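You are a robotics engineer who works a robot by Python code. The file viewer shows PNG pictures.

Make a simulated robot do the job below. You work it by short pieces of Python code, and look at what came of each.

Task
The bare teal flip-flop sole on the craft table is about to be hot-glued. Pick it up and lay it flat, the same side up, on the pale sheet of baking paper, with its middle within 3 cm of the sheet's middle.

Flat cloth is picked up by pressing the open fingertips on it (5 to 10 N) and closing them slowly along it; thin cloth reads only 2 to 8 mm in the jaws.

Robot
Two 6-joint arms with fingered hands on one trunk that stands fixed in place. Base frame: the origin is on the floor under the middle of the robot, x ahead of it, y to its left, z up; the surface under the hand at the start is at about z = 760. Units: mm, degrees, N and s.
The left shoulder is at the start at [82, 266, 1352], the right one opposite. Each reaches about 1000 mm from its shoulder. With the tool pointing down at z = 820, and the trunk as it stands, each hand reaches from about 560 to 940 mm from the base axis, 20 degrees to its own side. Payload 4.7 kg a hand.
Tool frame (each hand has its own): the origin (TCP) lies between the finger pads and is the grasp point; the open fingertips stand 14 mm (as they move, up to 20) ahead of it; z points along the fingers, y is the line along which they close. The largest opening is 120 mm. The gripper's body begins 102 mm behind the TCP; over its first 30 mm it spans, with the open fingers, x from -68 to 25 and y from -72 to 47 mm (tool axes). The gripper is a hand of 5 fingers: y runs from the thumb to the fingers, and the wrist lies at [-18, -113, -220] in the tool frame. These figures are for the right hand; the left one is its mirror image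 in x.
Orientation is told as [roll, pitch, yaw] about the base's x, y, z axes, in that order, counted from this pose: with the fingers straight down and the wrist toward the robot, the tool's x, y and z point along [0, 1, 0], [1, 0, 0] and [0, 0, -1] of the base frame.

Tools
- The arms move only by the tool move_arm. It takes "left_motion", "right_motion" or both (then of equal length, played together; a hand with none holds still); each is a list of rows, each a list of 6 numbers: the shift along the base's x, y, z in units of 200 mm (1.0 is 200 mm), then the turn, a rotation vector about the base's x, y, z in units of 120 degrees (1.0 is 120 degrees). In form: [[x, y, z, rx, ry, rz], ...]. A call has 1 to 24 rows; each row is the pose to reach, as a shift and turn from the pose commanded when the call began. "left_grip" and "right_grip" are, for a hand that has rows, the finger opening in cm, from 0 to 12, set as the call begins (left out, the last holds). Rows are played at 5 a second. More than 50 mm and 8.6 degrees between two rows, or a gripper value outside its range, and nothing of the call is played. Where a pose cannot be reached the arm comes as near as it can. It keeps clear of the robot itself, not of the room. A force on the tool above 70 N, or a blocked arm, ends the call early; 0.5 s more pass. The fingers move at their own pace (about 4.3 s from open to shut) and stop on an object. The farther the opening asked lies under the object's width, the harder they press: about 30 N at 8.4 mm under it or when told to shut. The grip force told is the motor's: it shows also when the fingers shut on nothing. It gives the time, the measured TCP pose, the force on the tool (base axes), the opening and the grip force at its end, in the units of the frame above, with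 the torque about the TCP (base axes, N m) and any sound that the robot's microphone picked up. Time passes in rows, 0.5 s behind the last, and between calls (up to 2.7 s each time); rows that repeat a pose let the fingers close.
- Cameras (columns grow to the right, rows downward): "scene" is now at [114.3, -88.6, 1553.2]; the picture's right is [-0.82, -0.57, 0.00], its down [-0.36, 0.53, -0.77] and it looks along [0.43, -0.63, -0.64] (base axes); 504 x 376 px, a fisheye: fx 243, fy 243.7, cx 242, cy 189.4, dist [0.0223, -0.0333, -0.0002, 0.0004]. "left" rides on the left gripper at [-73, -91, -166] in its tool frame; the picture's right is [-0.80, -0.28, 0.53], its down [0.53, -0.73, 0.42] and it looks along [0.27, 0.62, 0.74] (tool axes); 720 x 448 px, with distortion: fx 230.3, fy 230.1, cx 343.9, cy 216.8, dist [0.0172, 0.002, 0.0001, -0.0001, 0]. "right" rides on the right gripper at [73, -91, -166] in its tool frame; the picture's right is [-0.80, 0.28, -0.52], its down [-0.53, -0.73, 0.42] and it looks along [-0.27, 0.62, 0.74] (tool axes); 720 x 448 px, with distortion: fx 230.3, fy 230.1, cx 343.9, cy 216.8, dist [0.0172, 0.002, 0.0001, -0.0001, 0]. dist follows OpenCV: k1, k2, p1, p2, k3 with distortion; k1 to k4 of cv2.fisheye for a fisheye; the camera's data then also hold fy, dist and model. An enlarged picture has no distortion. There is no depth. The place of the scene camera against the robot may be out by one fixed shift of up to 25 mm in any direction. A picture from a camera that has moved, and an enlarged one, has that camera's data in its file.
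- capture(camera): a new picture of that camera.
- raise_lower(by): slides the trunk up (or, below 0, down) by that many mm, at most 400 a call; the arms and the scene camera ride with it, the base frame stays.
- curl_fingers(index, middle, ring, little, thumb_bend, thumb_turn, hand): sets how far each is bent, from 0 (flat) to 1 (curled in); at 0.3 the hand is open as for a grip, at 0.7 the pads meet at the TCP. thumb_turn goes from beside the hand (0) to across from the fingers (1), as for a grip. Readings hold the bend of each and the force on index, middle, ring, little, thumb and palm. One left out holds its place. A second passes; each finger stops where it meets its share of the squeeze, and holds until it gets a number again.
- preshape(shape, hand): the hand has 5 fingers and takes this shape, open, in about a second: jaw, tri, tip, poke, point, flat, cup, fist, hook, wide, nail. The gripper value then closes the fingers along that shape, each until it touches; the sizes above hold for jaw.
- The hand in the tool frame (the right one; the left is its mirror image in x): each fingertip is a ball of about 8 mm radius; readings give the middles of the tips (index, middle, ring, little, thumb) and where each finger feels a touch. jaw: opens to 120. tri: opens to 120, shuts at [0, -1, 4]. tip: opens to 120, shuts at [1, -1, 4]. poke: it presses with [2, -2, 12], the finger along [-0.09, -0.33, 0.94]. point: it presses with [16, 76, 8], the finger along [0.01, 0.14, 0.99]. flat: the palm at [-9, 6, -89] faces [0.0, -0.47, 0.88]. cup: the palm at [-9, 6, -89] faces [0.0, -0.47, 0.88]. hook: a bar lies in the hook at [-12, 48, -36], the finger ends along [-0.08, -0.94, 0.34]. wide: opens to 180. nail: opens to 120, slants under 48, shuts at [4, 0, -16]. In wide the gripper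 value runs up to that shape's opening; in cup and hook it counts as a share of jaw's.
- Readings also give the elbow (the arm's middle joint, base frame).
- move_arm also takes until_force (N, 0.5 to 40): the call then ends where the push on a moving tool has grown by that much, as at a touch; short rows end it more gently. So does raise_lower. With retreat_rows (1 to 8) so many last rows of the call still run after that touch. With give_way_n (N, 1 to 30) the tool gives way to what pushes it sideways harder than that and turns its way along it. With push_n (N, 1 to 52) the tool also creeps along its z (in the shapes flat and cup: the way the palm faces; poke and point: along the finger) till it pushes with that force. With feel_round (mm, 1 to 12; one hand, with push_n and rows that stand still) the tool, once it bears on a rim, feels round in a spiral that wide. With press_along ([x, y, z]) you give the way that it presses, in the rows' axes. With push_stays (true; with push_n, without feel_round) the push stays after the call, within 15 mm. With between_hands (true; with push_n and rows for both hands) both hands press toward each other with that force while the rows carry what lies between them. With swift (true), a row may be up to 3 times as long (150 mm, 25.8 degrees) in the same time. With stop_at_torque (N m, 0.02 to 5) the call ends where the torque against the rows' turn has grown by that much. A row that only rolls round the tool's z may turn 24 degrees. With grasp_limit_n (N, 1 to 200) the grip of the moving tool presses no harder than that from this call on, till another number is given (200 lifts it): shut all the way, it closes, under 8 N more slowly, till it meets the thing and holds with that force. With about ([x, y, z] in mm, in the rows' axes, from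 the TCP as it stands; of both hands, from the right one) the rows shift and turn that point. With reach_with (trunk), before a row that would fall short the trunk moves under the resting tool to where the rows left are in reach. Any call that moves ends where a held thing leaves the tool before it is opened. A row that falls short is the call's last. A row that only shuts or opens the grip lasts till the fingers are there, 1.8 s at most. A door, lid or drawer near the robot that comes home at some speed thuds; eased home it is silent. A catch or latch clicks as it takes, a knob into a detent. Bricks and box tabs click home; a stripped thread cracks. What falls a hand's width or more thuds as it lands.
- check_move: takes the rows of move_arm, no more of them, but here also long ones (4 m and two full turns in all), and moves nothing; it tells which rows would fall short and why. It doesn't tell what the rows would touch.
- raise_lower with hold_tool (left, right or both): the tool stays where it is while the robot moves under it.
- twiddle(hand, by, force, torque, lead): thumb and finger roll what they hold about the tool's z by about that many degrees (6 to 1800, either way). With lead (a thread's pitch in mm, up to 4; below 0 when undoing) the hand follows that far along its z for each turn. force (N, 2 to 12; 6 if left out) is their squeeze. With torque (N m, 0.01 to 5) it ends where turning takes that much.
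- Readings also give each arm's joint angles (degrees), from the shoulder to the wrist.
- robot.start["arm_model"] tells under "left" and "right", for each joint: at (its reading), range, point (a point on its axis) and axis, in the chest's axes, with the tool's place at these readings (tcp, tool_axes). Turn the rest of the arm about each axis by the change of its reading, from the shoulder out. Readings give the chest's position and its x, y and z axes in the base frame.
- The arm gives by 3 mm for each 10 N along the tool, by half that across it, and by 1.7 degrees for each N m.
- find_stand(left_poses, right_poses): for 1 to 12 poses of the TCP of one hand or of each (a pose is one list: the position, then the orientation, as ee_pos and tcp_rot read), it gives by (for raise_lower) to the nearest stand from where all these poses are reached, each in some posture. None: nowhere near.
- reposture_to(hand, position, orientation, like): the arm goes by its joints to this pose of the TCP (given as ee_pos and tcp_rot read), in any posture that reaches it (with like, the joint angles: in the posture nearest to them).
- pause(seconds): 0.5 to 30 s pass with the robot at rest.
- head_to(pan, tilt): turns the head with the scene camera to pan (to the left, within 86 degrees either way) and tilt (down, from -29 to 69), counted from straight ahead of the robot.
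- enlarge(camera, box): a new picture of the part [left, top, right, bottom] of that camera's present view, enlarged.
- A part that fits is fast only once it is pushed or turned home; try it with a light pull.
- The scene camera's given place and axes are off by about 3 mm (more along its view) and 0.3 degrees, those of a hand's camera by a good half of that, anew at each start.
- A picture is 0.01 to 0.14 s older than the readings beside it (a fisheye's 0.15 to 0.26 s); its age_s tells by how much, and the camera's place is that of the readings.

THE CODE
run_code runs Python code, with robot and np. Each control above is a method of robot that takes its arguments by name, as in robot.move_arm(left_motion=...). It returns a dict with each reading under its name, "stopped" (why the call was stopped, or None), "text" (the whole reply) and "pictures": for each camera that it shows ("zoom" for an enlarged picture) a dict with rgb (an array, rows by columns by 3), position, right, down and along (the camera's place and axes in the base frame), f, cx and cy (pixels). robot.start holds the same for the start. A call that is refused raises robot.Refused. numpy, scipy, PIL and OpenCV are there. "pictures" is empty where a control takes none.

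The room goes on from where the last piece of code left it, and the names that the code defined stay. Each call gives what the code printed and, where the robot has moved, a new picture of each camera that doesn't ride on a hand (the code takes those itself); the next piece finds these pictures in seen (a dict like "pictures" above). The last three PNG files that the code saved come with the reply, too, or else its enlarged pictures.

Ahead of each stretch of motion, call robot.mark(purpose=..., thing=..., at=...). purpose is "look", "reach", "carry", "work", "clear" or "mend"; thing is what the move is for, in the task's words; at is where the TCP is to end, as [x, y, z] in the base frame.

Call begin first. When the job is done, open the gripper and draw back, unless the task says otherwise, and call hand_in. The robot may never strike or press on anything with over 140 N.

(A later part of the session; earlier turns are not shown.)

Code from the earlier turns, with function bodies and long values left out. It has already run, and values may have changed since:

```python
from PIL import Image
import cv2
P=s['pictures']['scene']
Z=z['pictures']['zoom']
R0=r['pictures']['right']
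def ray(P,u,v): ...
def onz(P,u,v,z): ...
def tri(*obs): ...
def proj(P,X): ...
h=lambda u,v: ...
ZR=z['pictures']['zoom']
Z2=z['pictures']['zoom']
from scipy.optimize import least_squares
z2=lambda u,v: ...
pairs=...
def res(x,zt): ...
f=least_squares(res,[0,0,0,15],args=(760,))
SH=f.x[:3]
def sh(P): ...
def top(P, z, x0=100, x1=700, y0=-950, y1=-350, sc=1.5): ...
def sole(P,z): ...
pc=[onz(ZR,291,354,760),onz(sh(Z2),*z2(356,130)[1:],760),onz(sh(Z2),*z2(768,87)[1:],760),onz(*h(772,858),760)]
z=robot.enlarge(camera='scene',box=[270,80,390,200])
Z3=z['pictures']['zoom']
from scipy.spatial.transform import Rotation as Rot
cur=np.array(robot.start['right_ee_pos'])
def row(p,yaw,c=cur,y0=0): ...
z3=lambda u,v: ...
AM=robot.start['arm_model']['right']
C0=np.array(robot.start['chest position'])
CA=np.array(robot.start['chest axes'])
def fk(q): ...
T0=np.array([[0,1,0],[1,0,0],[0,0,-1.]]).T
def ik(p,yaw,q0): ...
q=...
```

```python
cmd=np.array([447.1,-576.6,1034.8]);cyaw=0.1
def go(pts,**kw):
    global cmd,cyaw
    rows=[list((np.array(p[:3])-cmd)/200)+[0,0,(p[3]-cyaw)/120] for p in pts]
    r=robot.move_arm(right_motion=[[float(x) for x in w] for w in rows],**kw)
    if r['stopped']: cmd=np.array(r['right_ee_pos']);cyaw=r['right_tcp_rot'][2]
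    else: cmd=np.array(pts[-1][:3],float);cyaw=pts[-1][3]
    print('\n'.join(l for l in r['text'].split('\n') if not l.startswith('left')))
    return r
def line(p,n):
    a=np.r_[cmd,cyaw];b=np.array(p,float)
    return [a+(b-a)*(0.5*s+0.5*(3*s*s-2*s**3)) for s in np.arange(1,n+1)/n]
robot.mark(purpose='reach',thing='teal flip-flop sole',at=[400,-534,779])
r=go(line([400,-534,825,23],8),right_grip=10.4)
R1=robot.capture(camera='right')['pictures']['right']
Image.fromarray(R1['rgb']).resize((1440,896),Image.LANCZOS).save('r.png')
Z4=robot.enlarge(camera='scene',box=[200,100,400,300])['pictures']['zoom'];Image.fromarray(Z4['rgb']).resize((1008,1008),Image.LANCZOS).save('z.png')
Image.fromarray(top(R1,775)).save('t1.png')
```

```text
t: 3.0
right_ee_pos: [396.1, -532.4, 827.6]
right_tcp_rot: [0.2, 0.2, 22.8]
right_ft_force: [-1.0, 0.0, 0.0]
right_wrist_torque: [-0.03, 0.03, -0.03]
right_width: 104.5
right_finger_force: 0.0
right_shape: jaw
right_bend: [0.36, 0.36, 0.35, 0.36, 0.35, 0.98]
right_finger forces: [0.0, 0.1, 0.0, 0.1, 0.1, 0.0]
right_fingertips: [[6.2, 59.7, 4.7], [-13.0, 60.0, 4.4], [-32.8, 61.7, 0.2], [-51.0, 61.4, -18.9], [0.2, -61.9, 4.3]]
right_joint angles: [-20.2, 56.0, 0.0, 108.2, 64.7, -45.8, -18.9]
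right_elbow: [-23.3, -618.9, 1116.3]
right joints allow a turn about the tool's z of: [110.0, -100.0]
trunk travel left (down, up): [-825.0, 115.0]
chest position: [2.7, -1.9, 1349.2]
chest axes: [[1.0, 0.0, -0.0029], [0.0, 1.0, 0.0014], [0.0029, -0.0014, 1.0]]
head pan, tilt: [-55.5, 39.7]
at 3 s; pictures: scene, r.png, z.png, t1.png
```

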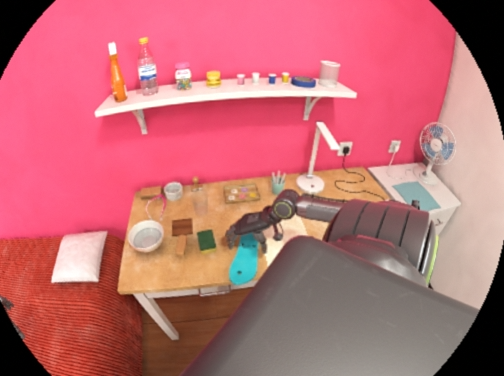

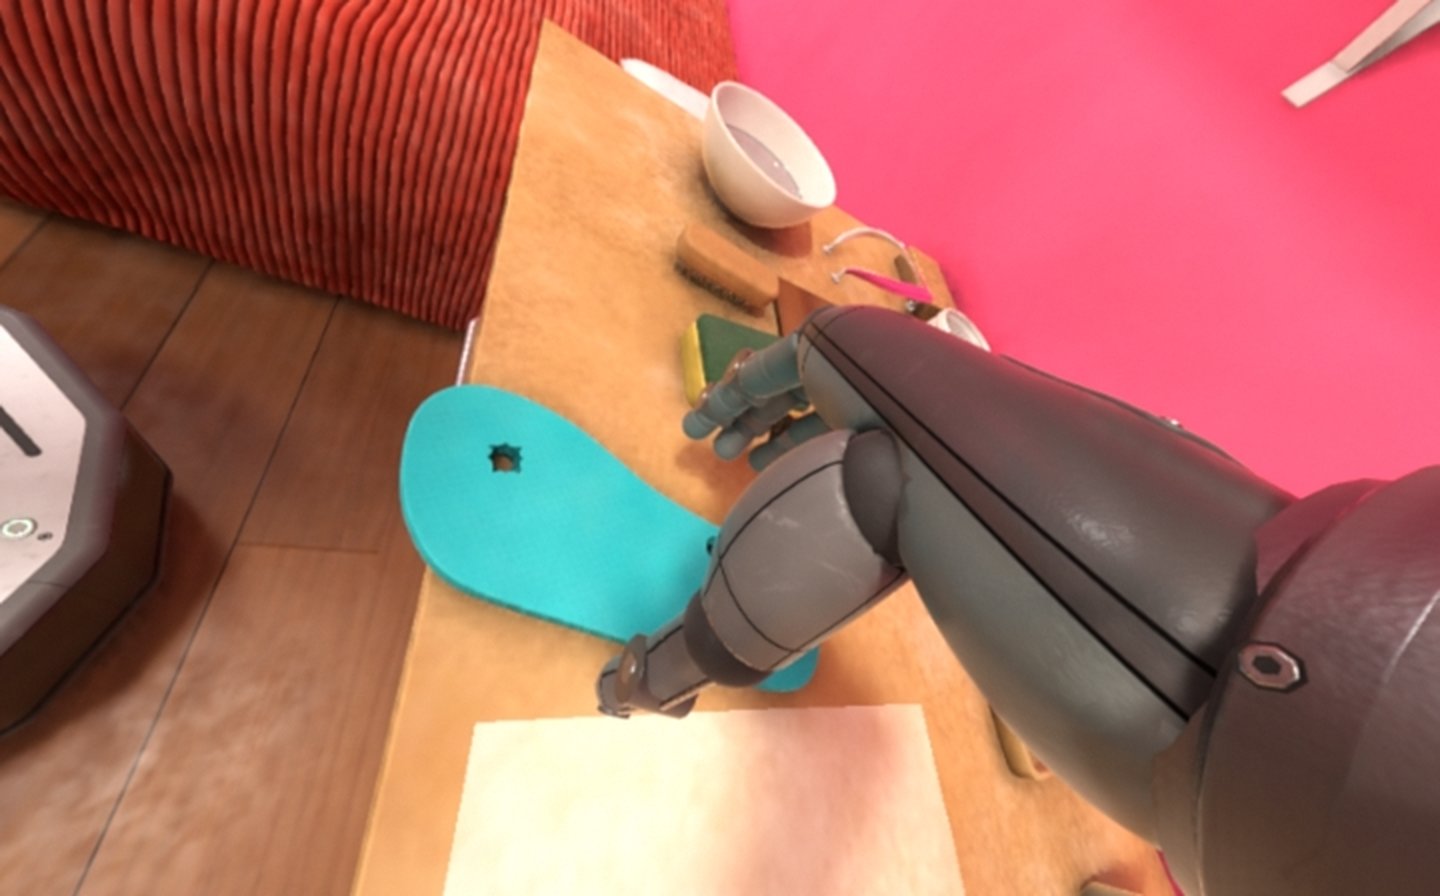

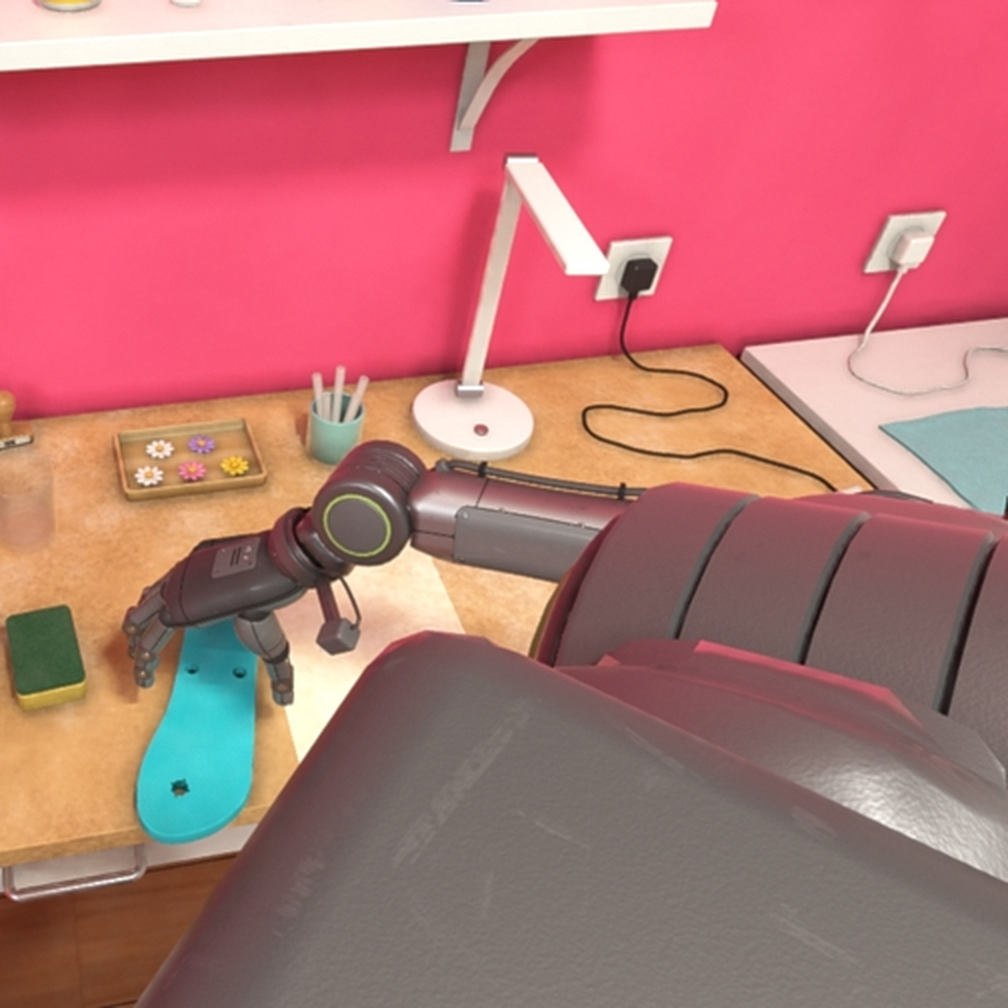

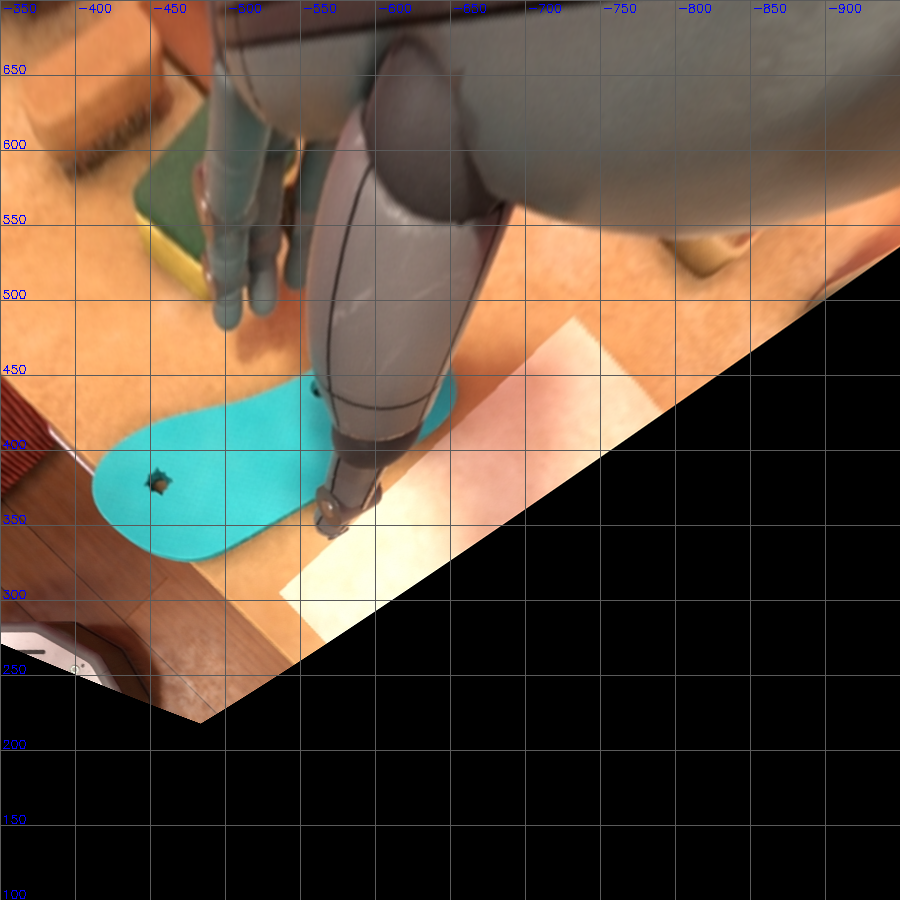

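```python
c=robot.capture(camera='right');print(c['text']);print(R1['position'],c['pictures']['right']['position'])
h1=lambda u,v:(R1,u/2-.25,v/2-.25)
print('hole',tri((ZR,244,181),h1(505,458)))
print('paper nl',tri((ZR,291,354),h1(475,723)))
print('table corner',tri(h(191,139),h1(545,18)))
print('paper fl',onz(*h1(920,704),760),onz(*h1(475,723),760))
for zz in (750,755,760,765):
    p=onz(*h1(920,704),zz);q=onz(*h1(475,723),zz);s=onz(*h(772,858),zz);print(zz,np.linalg.norm(p-q),np.linalg.norm(p-s),np.degrees(np.arccos((q-p)@(s-p)/np.linalg.norm(p-q)/np.linalg.norm(p-s))),(q+s)/2)
print('cam pred',np.array([396.1,-532.4,827.6])+Rot.from_euler('xyz',[.2,.2,22.8],degrees=True).as_matrix()@T0@[73,-91,-166])
```

```text
taken
[ 284.8 -501.3  992.4] [ 284.8 -501.3  992.4]
hole (array([ 379.8, -455.5,  773. ]), [np.float64(0.7), np.float64(0.7)])
paper nl (array([ 307.1, -540.1,  751.3]), [np.float64(0.7), np.float64(0.7)])
table corner (array([ 691.7, -112. ,  758.4]), [np.float64(0.5), np.float64(0.5)])
paper fl [ 503.12727079 -747.56900141  760.        ] [ 306.52517412 -538.05933974  760.        ]
750 299.6720952703645 205.28708509389105 88.4946083923365 [ 333.32250297 -717.15046855  750.        ]
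755 293.4907401699032 202.49795366512282 89.57808178888776 [ 333.06831247 -714.59659852  755.        ]
760 287.3093850694418 199.78324099215348 90.691407585472 [ 332.81412198 -712.04272849  760.        ]
765 281.12802996898057 197.1460213512979 91.83496085059554 [ 332.55993148 -709.48885845  765.        ]
cam pred [ 284.68203261 -500.67738683  994.17044263]
at 3 s; pictures: none, as the robot has not moved
```

```python
robot.mark(purpose='reach',thing='teal flip-flop sole',at=[400,-534,771])
r=go([[401,-534,810,23],[402,-534,795,23],[402,-534,785,23]]+[[402,-534,zz,23] for zz in (781,778,776,774,772,770,768,766)],until_force=2.0)
R2=robot.capture(camera='right')['pictures']['right']
Image.fromarray(R2['rgb']).resize((1440,896),Image.LANCZOS).save('r.png')
Z4=robot.enlarge(camera='scene',box=[205,200,295,290])['pictures']['zoom'];Image.fromarray(Z4['rgb']).resize((1008,1008),Image.LANCZOS).save('z.png')
```

```text
t: 6.7
right_ee_pos: [399.3, -533.3, 775.1]
right_tcp_rot: [0.2, 0.1, 22.8]
right_ft_force: [-0.2, -0.5, 0.3]
right_wrist_torque: [-0.03, 0.01, 0.02]
right_width: 104.5
right_finger_force: 0.0
right_shape: jaw
right_bend: [0.36, 0.35, 0.35, 0.36, 0.35, 0.98]
right_finger forces: [0.0, 0.2, 0.1, 0.1, 0.0, 0.0]
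right_fingertips: [[6.2, 59.7, 4.7], [-12.6, 59.5, 4.2], [-32.8, 61.7, 0.2], [-51.0, 61.4, -18.9], [0.2, -61.9, 4.3]]
right_joint angles: [-18.0, 48.8, 0.0, 100.7, 64.3, -46.0, -27.9]
right_elbow: [-17.9, -583.4, 1075.4]
right joints allow a turn about the tool's z of: [130.0, -110.0]
trunk travel left (down, up): [-825.0, 115.0]
chest position: [2.8, -1.9, 1349.2]
chest axes: [[1.0, 0.0, -0.003], [0.0, 1.0, 0.0014], [0.003, -0.0014, 1.0]]
head pan, tilt: [-55.5, 39.7]
stopped in row 11 (right hand): the force on the tool changed by as much as was asked; the commanded pose now lies on the row's line, as far along as the tool got
at 7 s; pictures: scene, r.png, z.png
```

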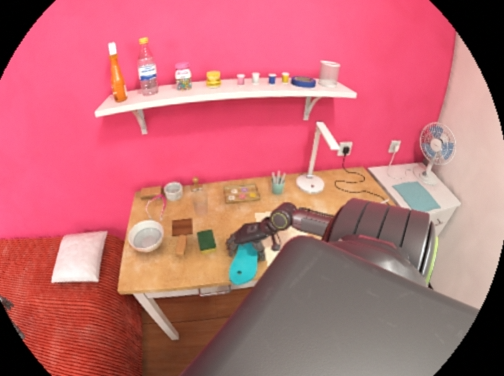

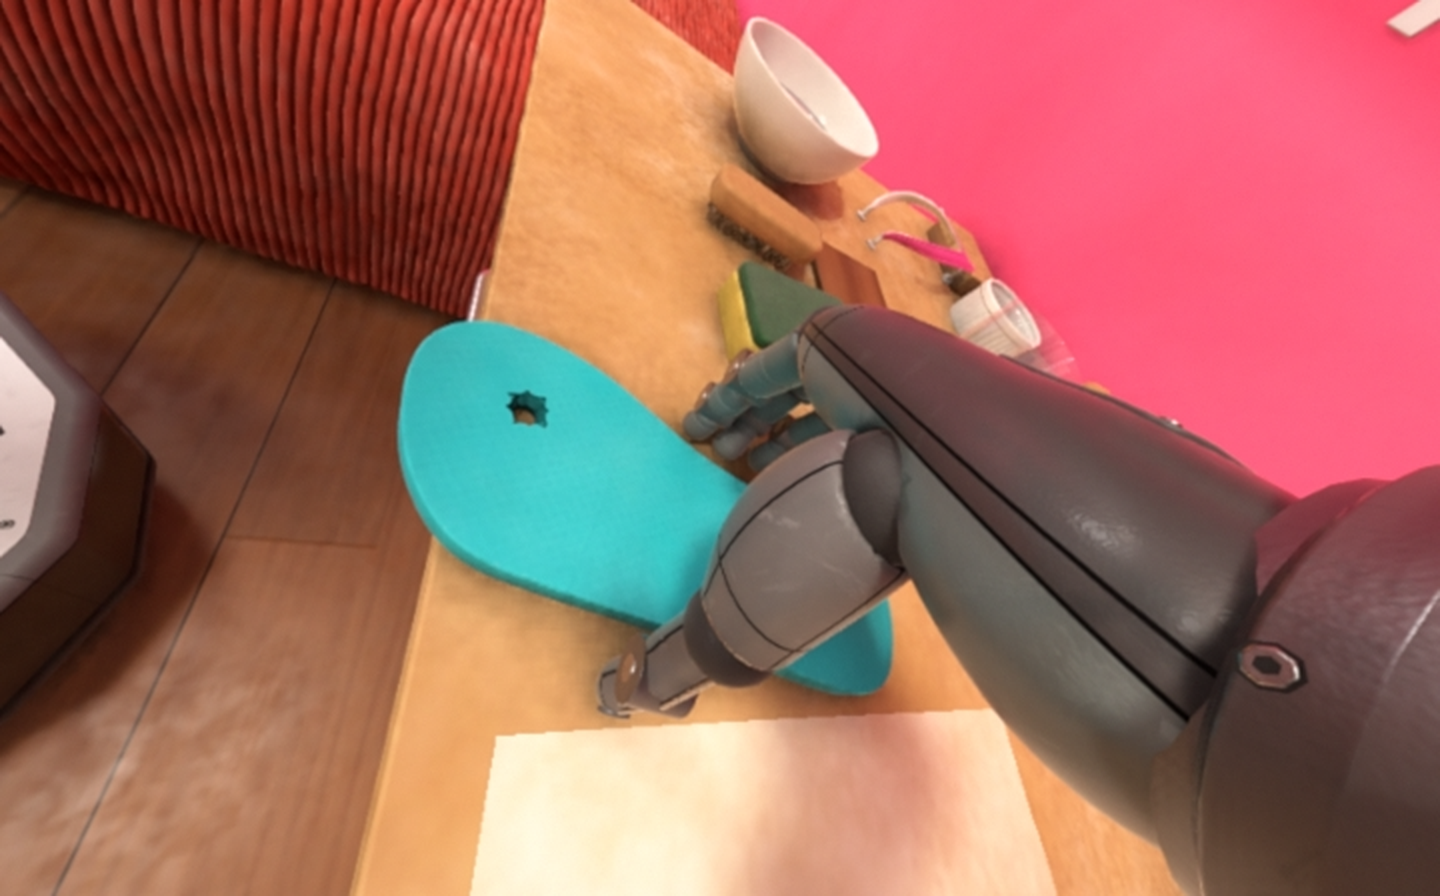

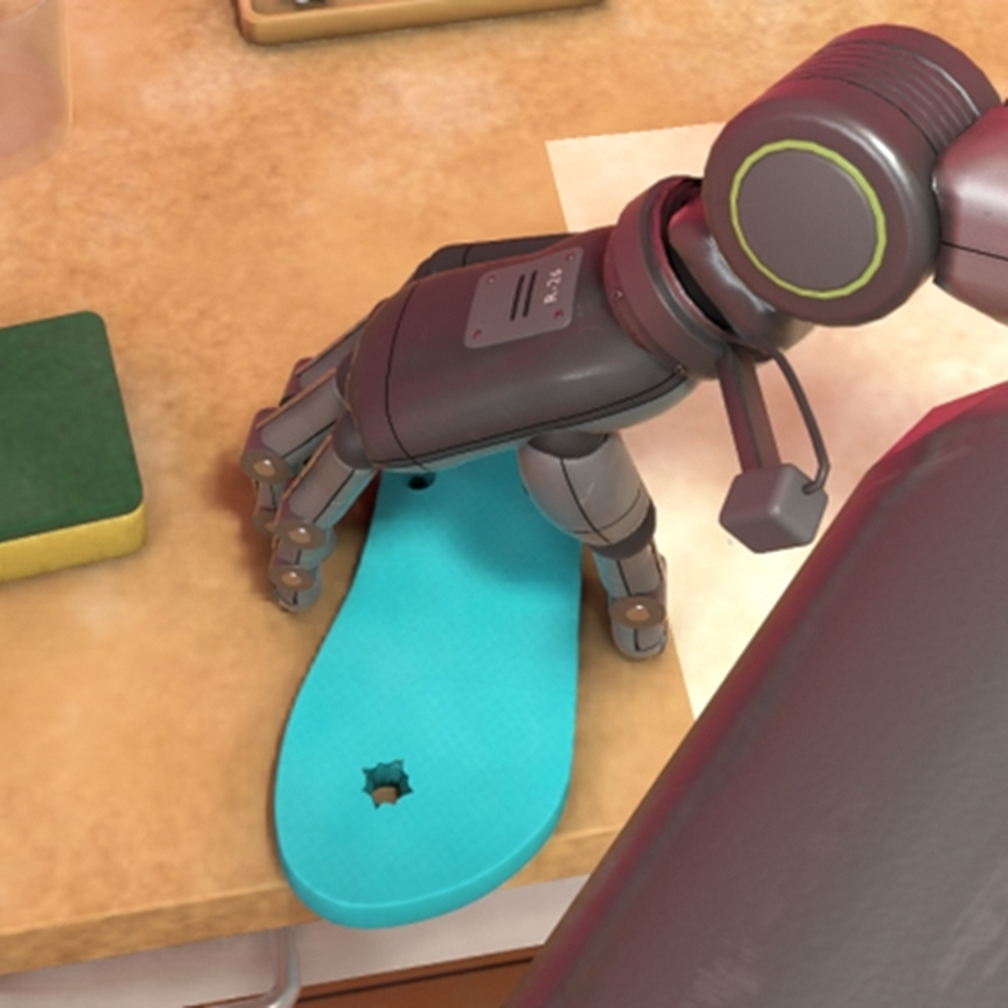

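```python
robot.mark(purpose='reach',thing='teal flip-flop sole',at=[399,-533,775])
r=go([np.r_[cmd,cyaw]],right_grip=6.0,grasp_limit_n=14)
R2=robot.capture(camera='right')['pictures']['right']
Image.fromarray(R2['rgb']).resize((1440,896),Image.LANCZOS).save('r.png')
Z4=robot.enlarge(camera='scene',box=[205,200,295,290])['pictures']['zoom'];Image.fromarray(Z4['rgb']).resize((1008,1008),Image.LANCZOS).save('z.png')
G=r
```

```text
t: 8.2
right_ee_pos: [399.1, -533.8, 774.8]
right_tcp_rot: [0.2, 0.1, 22.8]
right_ft_force: [-0.4, -0.2, 0.3]
right_mean force: [-0.23, -0.08, 0.49]
right_wrist_torque: [0.0, -0.03, -0.03]
right_width: 76.9
right_finger_force: 14.4
right_shape: jaw
right_bend: [0.44, 0.45, 0.45, 0.49, 0.44, 0.99]
right_finger forces: [7.5, 5.0, 1.8, 0.0, 12.9, 0.0]
right_fingertips: [[6.9, 46.6, 4.6], [-12.9, 45.5, 5.1], [-32.9, 45.8, 0.0], [-50.7, 43.0, -14.8], [0.8, -47.7, 3.9]]
right_touch: [[8.5, 42.0, 4.5], [-11.9, 41.1, 7.1], [-33.0, 39.0, -0.3], -, [1.3, -41.7, 3.6]]
right_joint angles: [-18.0, 48.7, 0.0, 100.8, 64.1, -46.0, -27.8]
right_elbow: [-16.8, -585.7, 1075.7]
right joints allow a turn about the tool's z of: [130.0, -110.0]
trunk travel left (down, up): [-825.0, 115.0]
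chest position: [2.6, -1.7, 1349.2]
chest axes: [[1.0, 0.0, -0.0028], [0.0, 1.0, 0.0012], [0.0028, -0.0012, 1.0]]
head pan, tilt: [-55.5, 39.7]
at 8 s; pictures: scene, r.png, z.png
```

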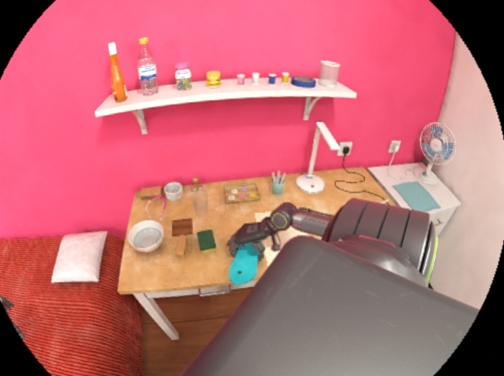

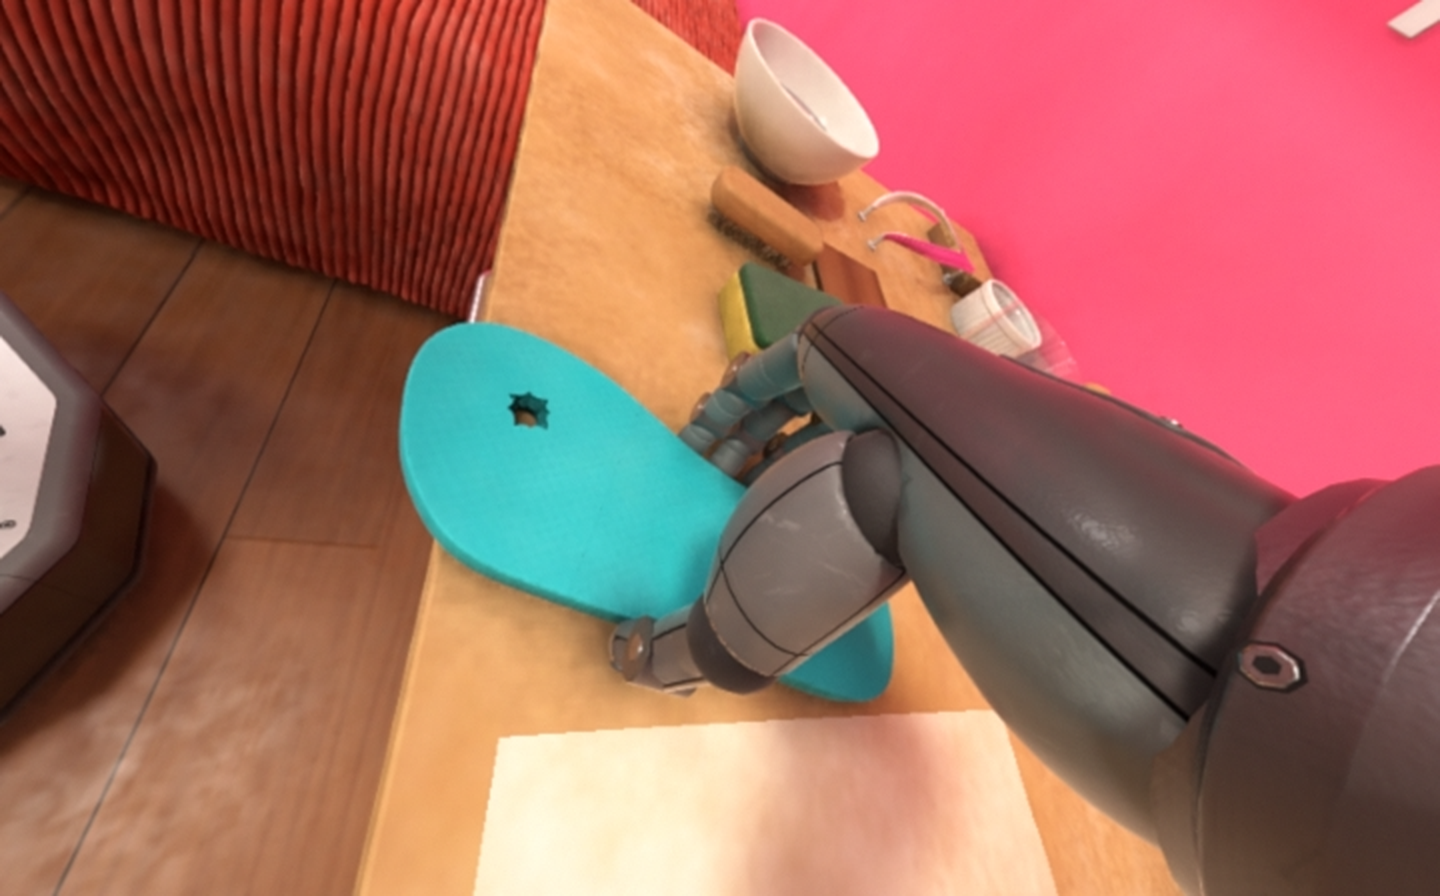

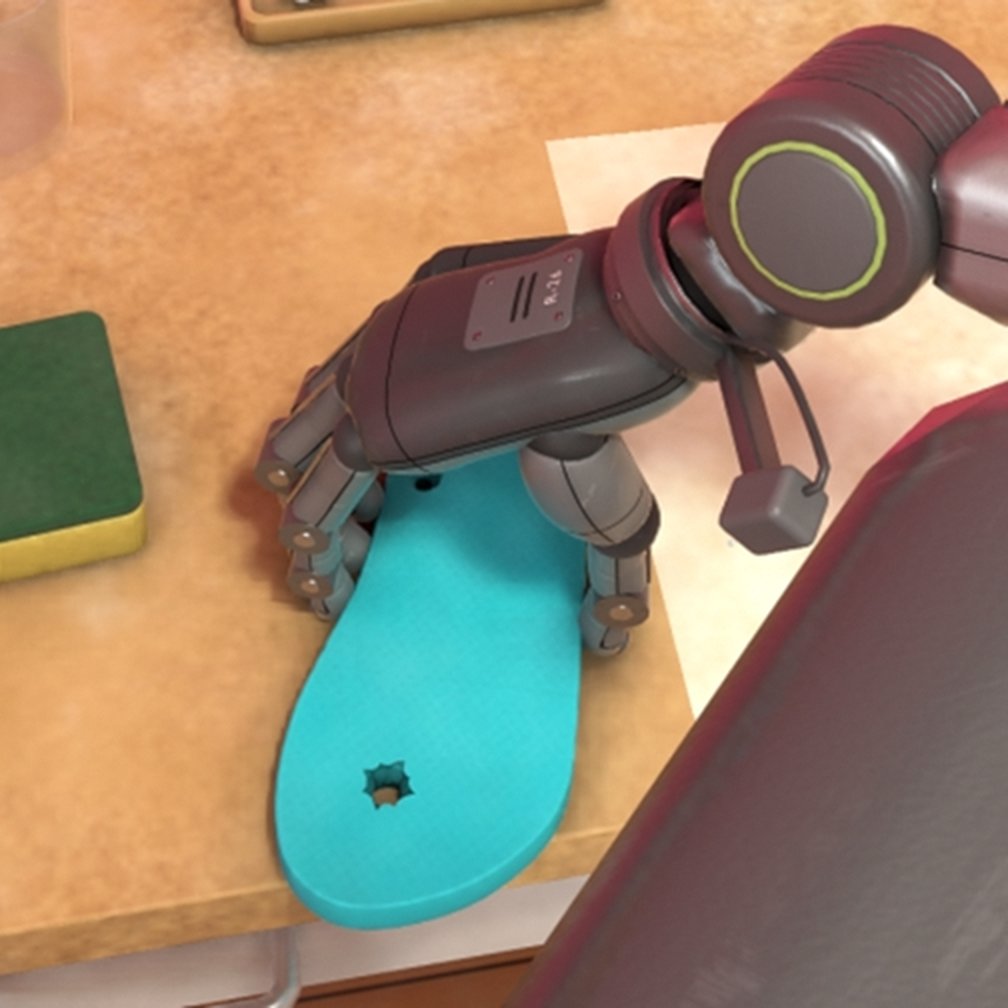

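```python
robot.mark(purpose='carry',thing='teal flip-flop sole',at=[329,-713,775])
a=np.r_[cmd,cyaw];b=np.array([329,-713,795,42.])
pts=[[a[0],a[1],781,a[3]],[a[0],a[1],793,a[3]]]
for s,zz in zip([.03,.11,.24,.40,.57,.73,.86,.95,1.0],[805,812,815,815,815,813,809,803,795]):
    p=a+(b-a)*s;p[2]=zz;pts.append(p)
r=go(pts)
R3=robot.capture(camera='right')['pictures']['right']
Image.fromarray(R3['rgb']).resize((1440,896),Image.LANCZOS).save('r.png')
Z4=robot.enlarge(camera='scene',box=[200,100,400,300])['pictures']['zoom'];Image.fromarray(Z4['rgb']).resize((1008,1008),Image.LANCZOS).save('z.png')
Image.fromarray(top(R3,760)).save('t1.png')
```

```text
t: 10.6
right_ee_pos: [337.0, -692.0, 806.1]
right_tcp_rot: [0.2, 0.0, 40.0]
right_ft_force: [-1.1, -0.9, -0.1]
right_wrist_torque: [0.02, 0.03, 0.01]
right_width: 59.1
right_finger_force: 0.0
right_shape: jaw
right_bend: [0.5, 0.5, 0.5, 0.5, 0.51, 1.0]
right_finger forces: [0.1, 0.0, 0.1, 0.0, 0.0, 0.1]
right_fingertips: [[7.3, 38.2, 4.7], [-13.3, 38.6, 5.6], [-32.8, 39.8, 0.0], [-50.6, 42.1, -14.8], [-0.1, -38.9, 4.9]]
right_joint angles: [-20.2, 64.6, 0.0, 76.6, 111.5, -52.8, -81.3]
right_elbow: [-7.3, -650.7, 1175.5]
right joints allow a turn about the tool's z of: [30.0, -100.0]
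trunk travel left (down, up): [-825.0, 115.0]
chest position: [4.8, -3.2, 1348.2]
chest axes: [[1.0, 0.0, -0.0029], [0.0, 1.0, 0.0021], [0.0029, -0.0021, 1.0]]
head pan, tilt: [-55.5, 39.7]
stopped in row 10 (right hand): the held thing left the tool; the commanded pose is now the measured one
at 11 s; pictures: scene, r.png, z.png, t1.png
```

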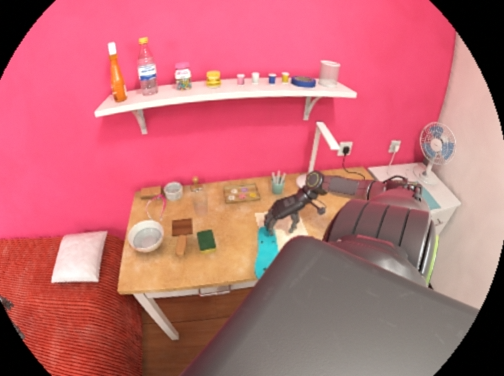

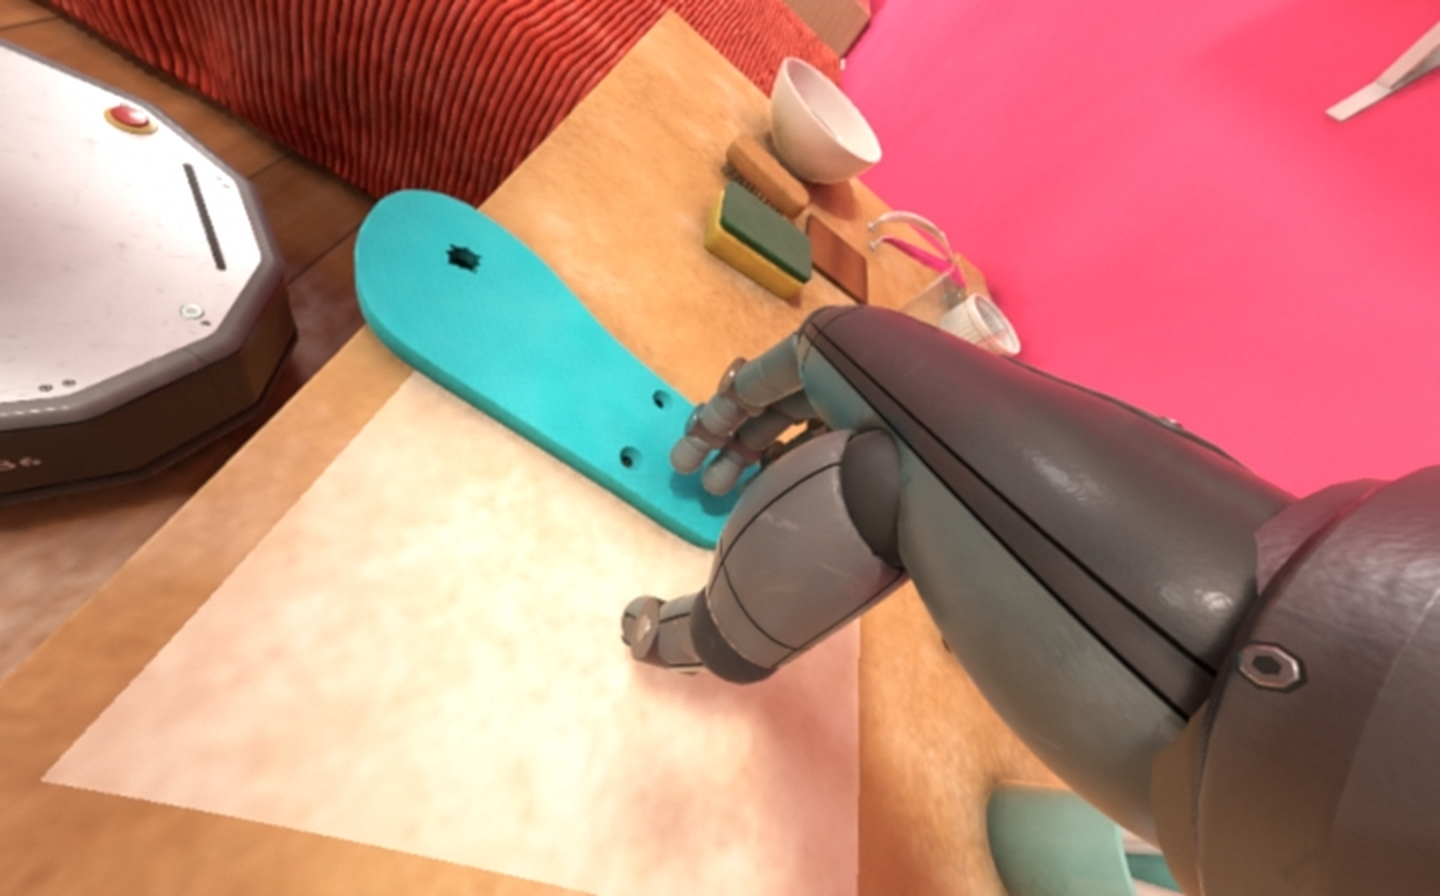

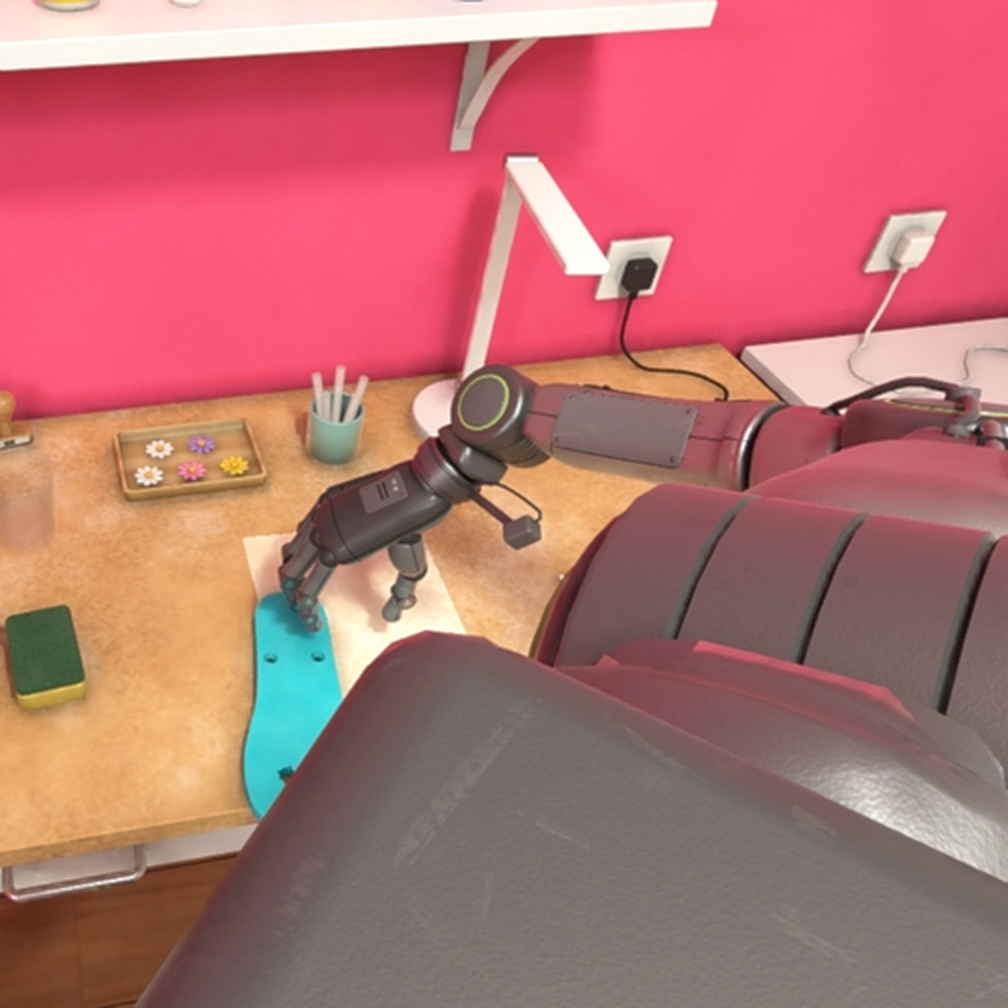

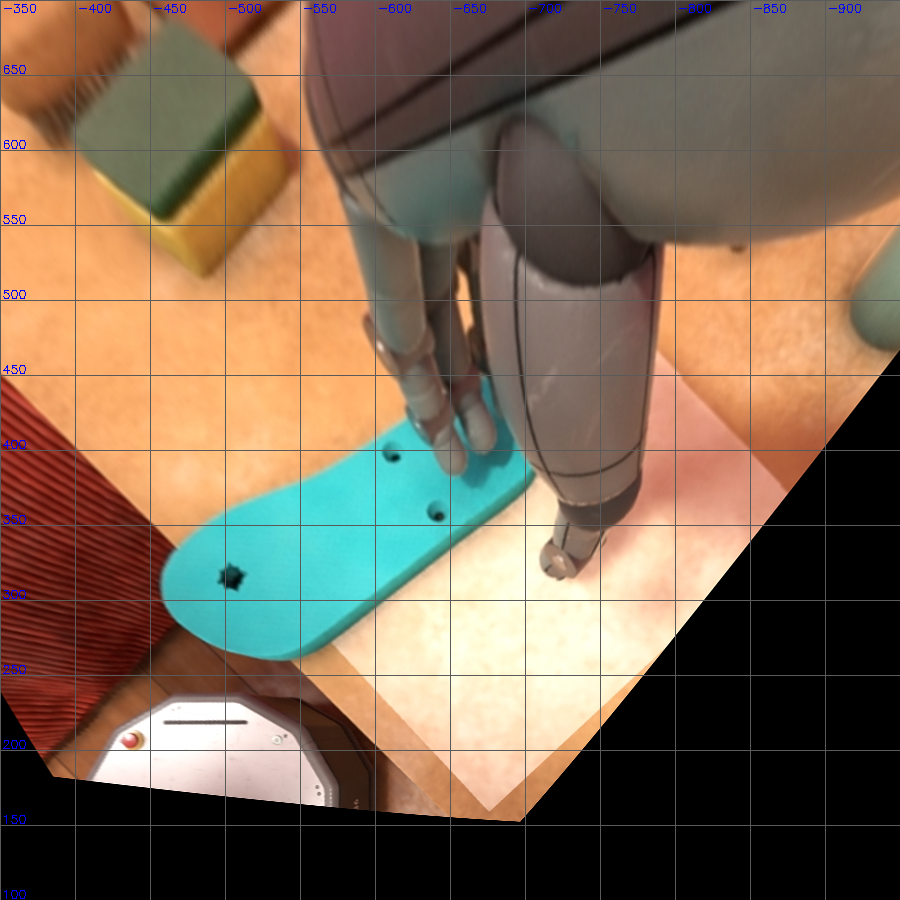

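```python
ZA=robot.enlarge(camera='right',box=[165,85,385,285])['pictures']['zoom'];print(ZA['rgb'].shape);Image.fromarray(ZA['rgb']).resize((ZA['rgb'].shape[1]*2,ZA['rgb'].shape[0]*2),Image.LANCZOS).save('a.png')
ZB=robot.enlarge(camera='right',box=[280,195,390,285])['pictures']['zoom'];Image.fromarray(ZB['rgb']).resize((ZB['rgb'].shape[1]*2,ZB['rgb'].shape[0]*2),Image.LANCZOS).save('b.png')
ZC=robot.enlarge(camera='right',box=[170,120,280,220])['pictures']['zoom'];Image.fromarray(ZC['rgb']).resize((ZC['rgb'].shape[1]*2,ZC['rgb'].shape[0]*2),Image.LANCZOS).save('c.png')
```

```text
(450, 720, 3)
at 11 s; pictures: a.png, b.png, c.png
```

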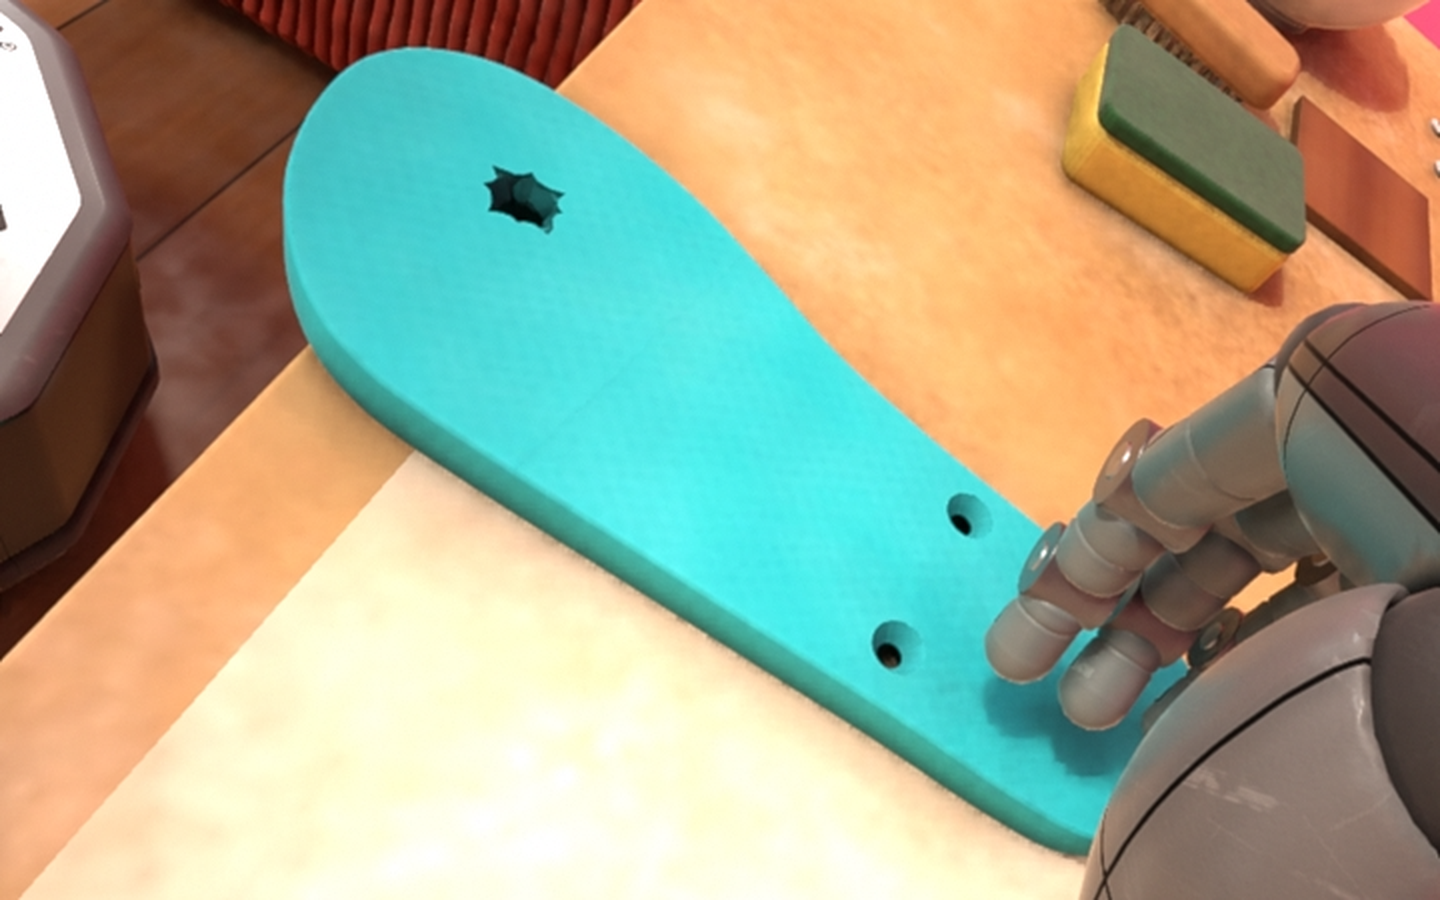

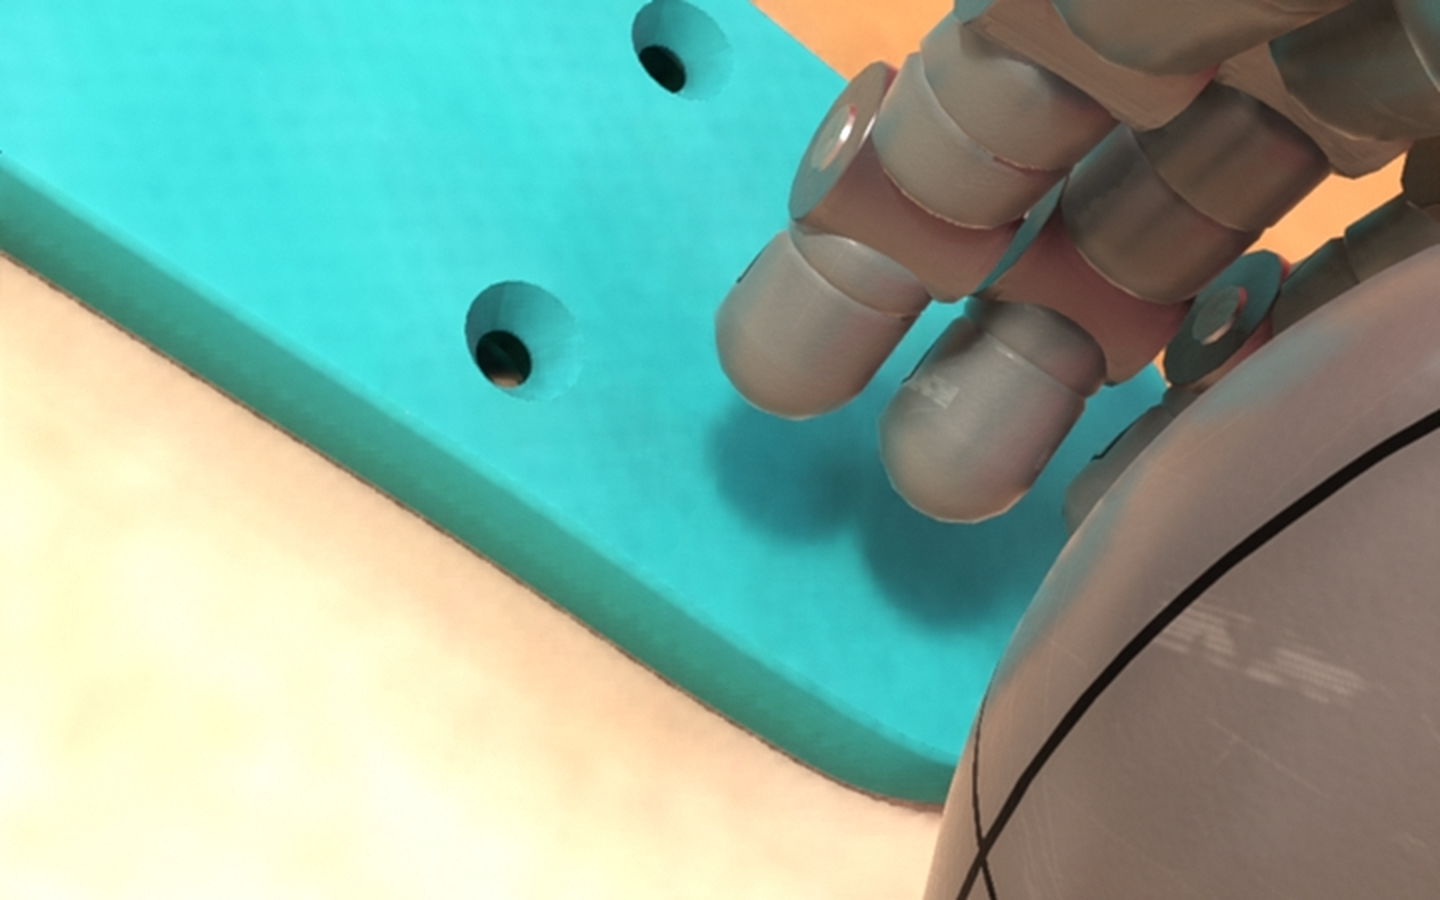

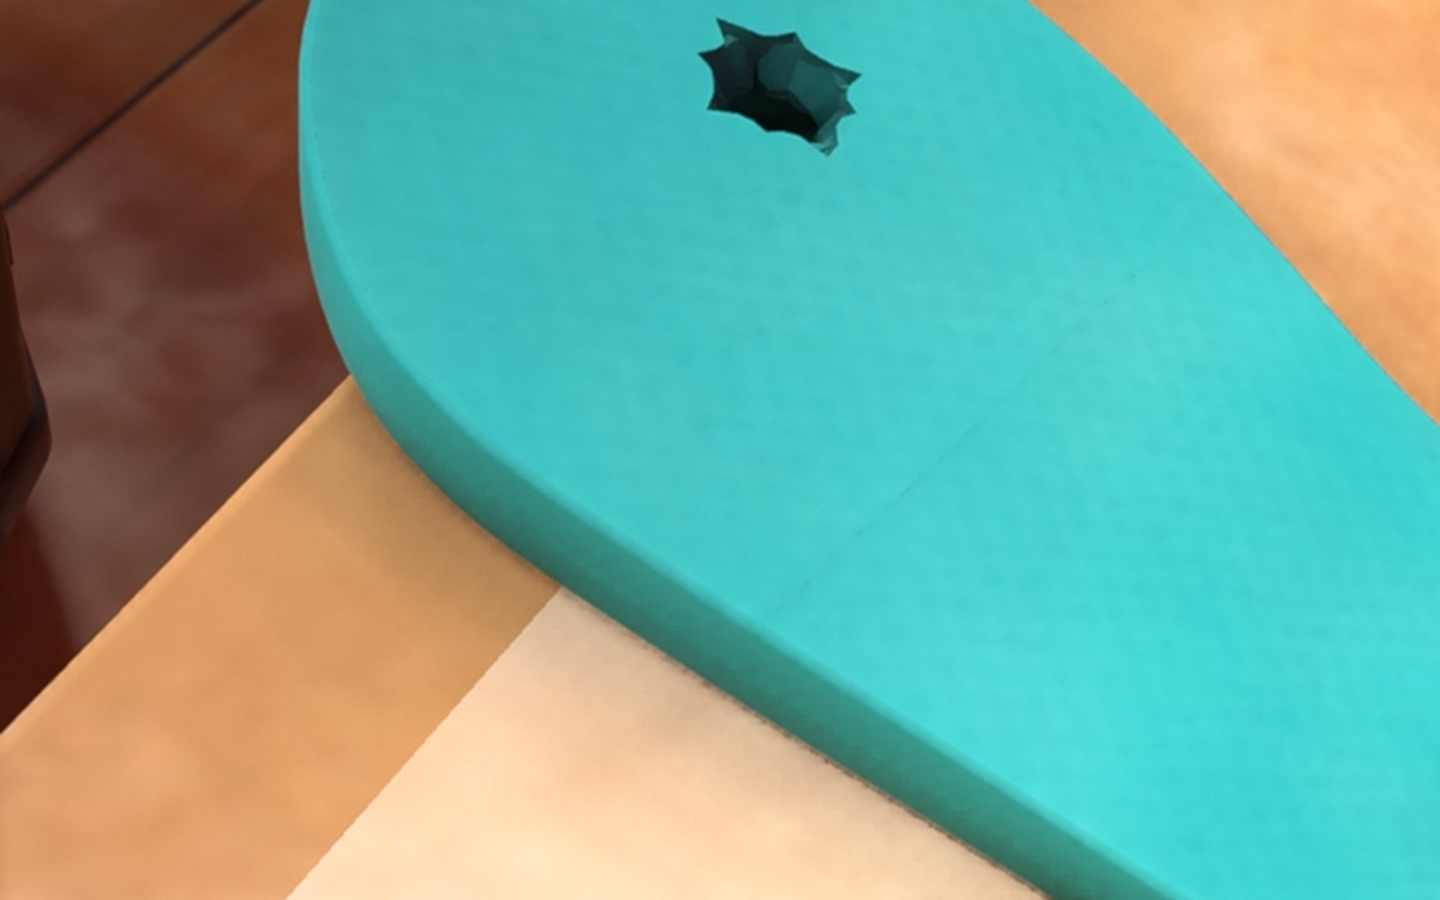

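```python
za=lambda u,v:(ZA,(u+.5)/2-.5,(v+.5)/2-.5)
W0,c0,a0=sole(ZR,775)
H0=np.array([onz(ZR,*uv,775)[:2] for uv in [(244,181),(446,159),(445,224)]])
def fit(H,H0=H0):
    A=(H0-H0.mean(0))@[1,1j];B=(H-H.mean(0))@[1,1j];k=(B@A.conj())/(A@A.conj());th=np.angle(k)
    Rm=np.array([[np.cos(th),-np.sin(th)],[np.sin(th),np.cos(th)]])
    return Rm@(c0-H0.mean(0))+H.mean(0),np.degrees(a0+th),abs(k)
for zz in (772,775,778):
    H=np.array([onz(*za(*uv),zz)[:2] for uv in [(525,199),(970,516),(897,647)]]);print(zz,H.round(1).tolist(),fit(H))
# side height
p=onz(*za(520,519),760);q=onz(*za(950,792),760);n=np.cross(q-p,[0,0,1]);n/=np.linalg.norm(n)
for uv in [(520,472),(740,603),(950,742)]:
    o,d=ray(*za(*uv));print('top edge',o+d*((p-o)@n)/(d@n))
h3=lambda u,v:(R3,u/2-.25,v/2-.25)
print('paper nr',onz(*h3(42,779),760),'expected',pc[0]+pc[2]-pc[1])
Image.fromarray(top(R3,775)).save('t1.png');Image.fromarray(top(sh(Z4),775)).save('t2.png')
```

```text
772 [[310.3, -515.5], [389.1, -616.8], [351.3, -644.8]] (array([ 344.25792944, -589.16561503]), np.float64(-58.55825050504786), np.float64(1.0186974218206066))
775 [[308.9, -518.1], [386.5, -618.0], [349.3, -645.5]] (array([ 342.30460942, -590.69724589]), np.float64(-58.55825050504786), np.float64(1.0034854145261223))
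778 [[307.6, -520.8], [384.0, -619.1], [347.3, -646.2]] (array([ 340.35128939, -592.22887675]), np.float64(-58.55825050504788), np.float64(0.988273407231639))
top edge [ 284.83102445 -588.08747189  776.18450952]
top edge [ 315.32120967 -627.61657461  780.00373964]
top edge [ 348.72041815 -670.91709029  779.09408115]
paper nr [ 159.56622656 -675.84507515  760.        ] expected [ 161.0445608  -676.18890577  760.        ]
at 11 s; pictures: t1.png, t2.png
```

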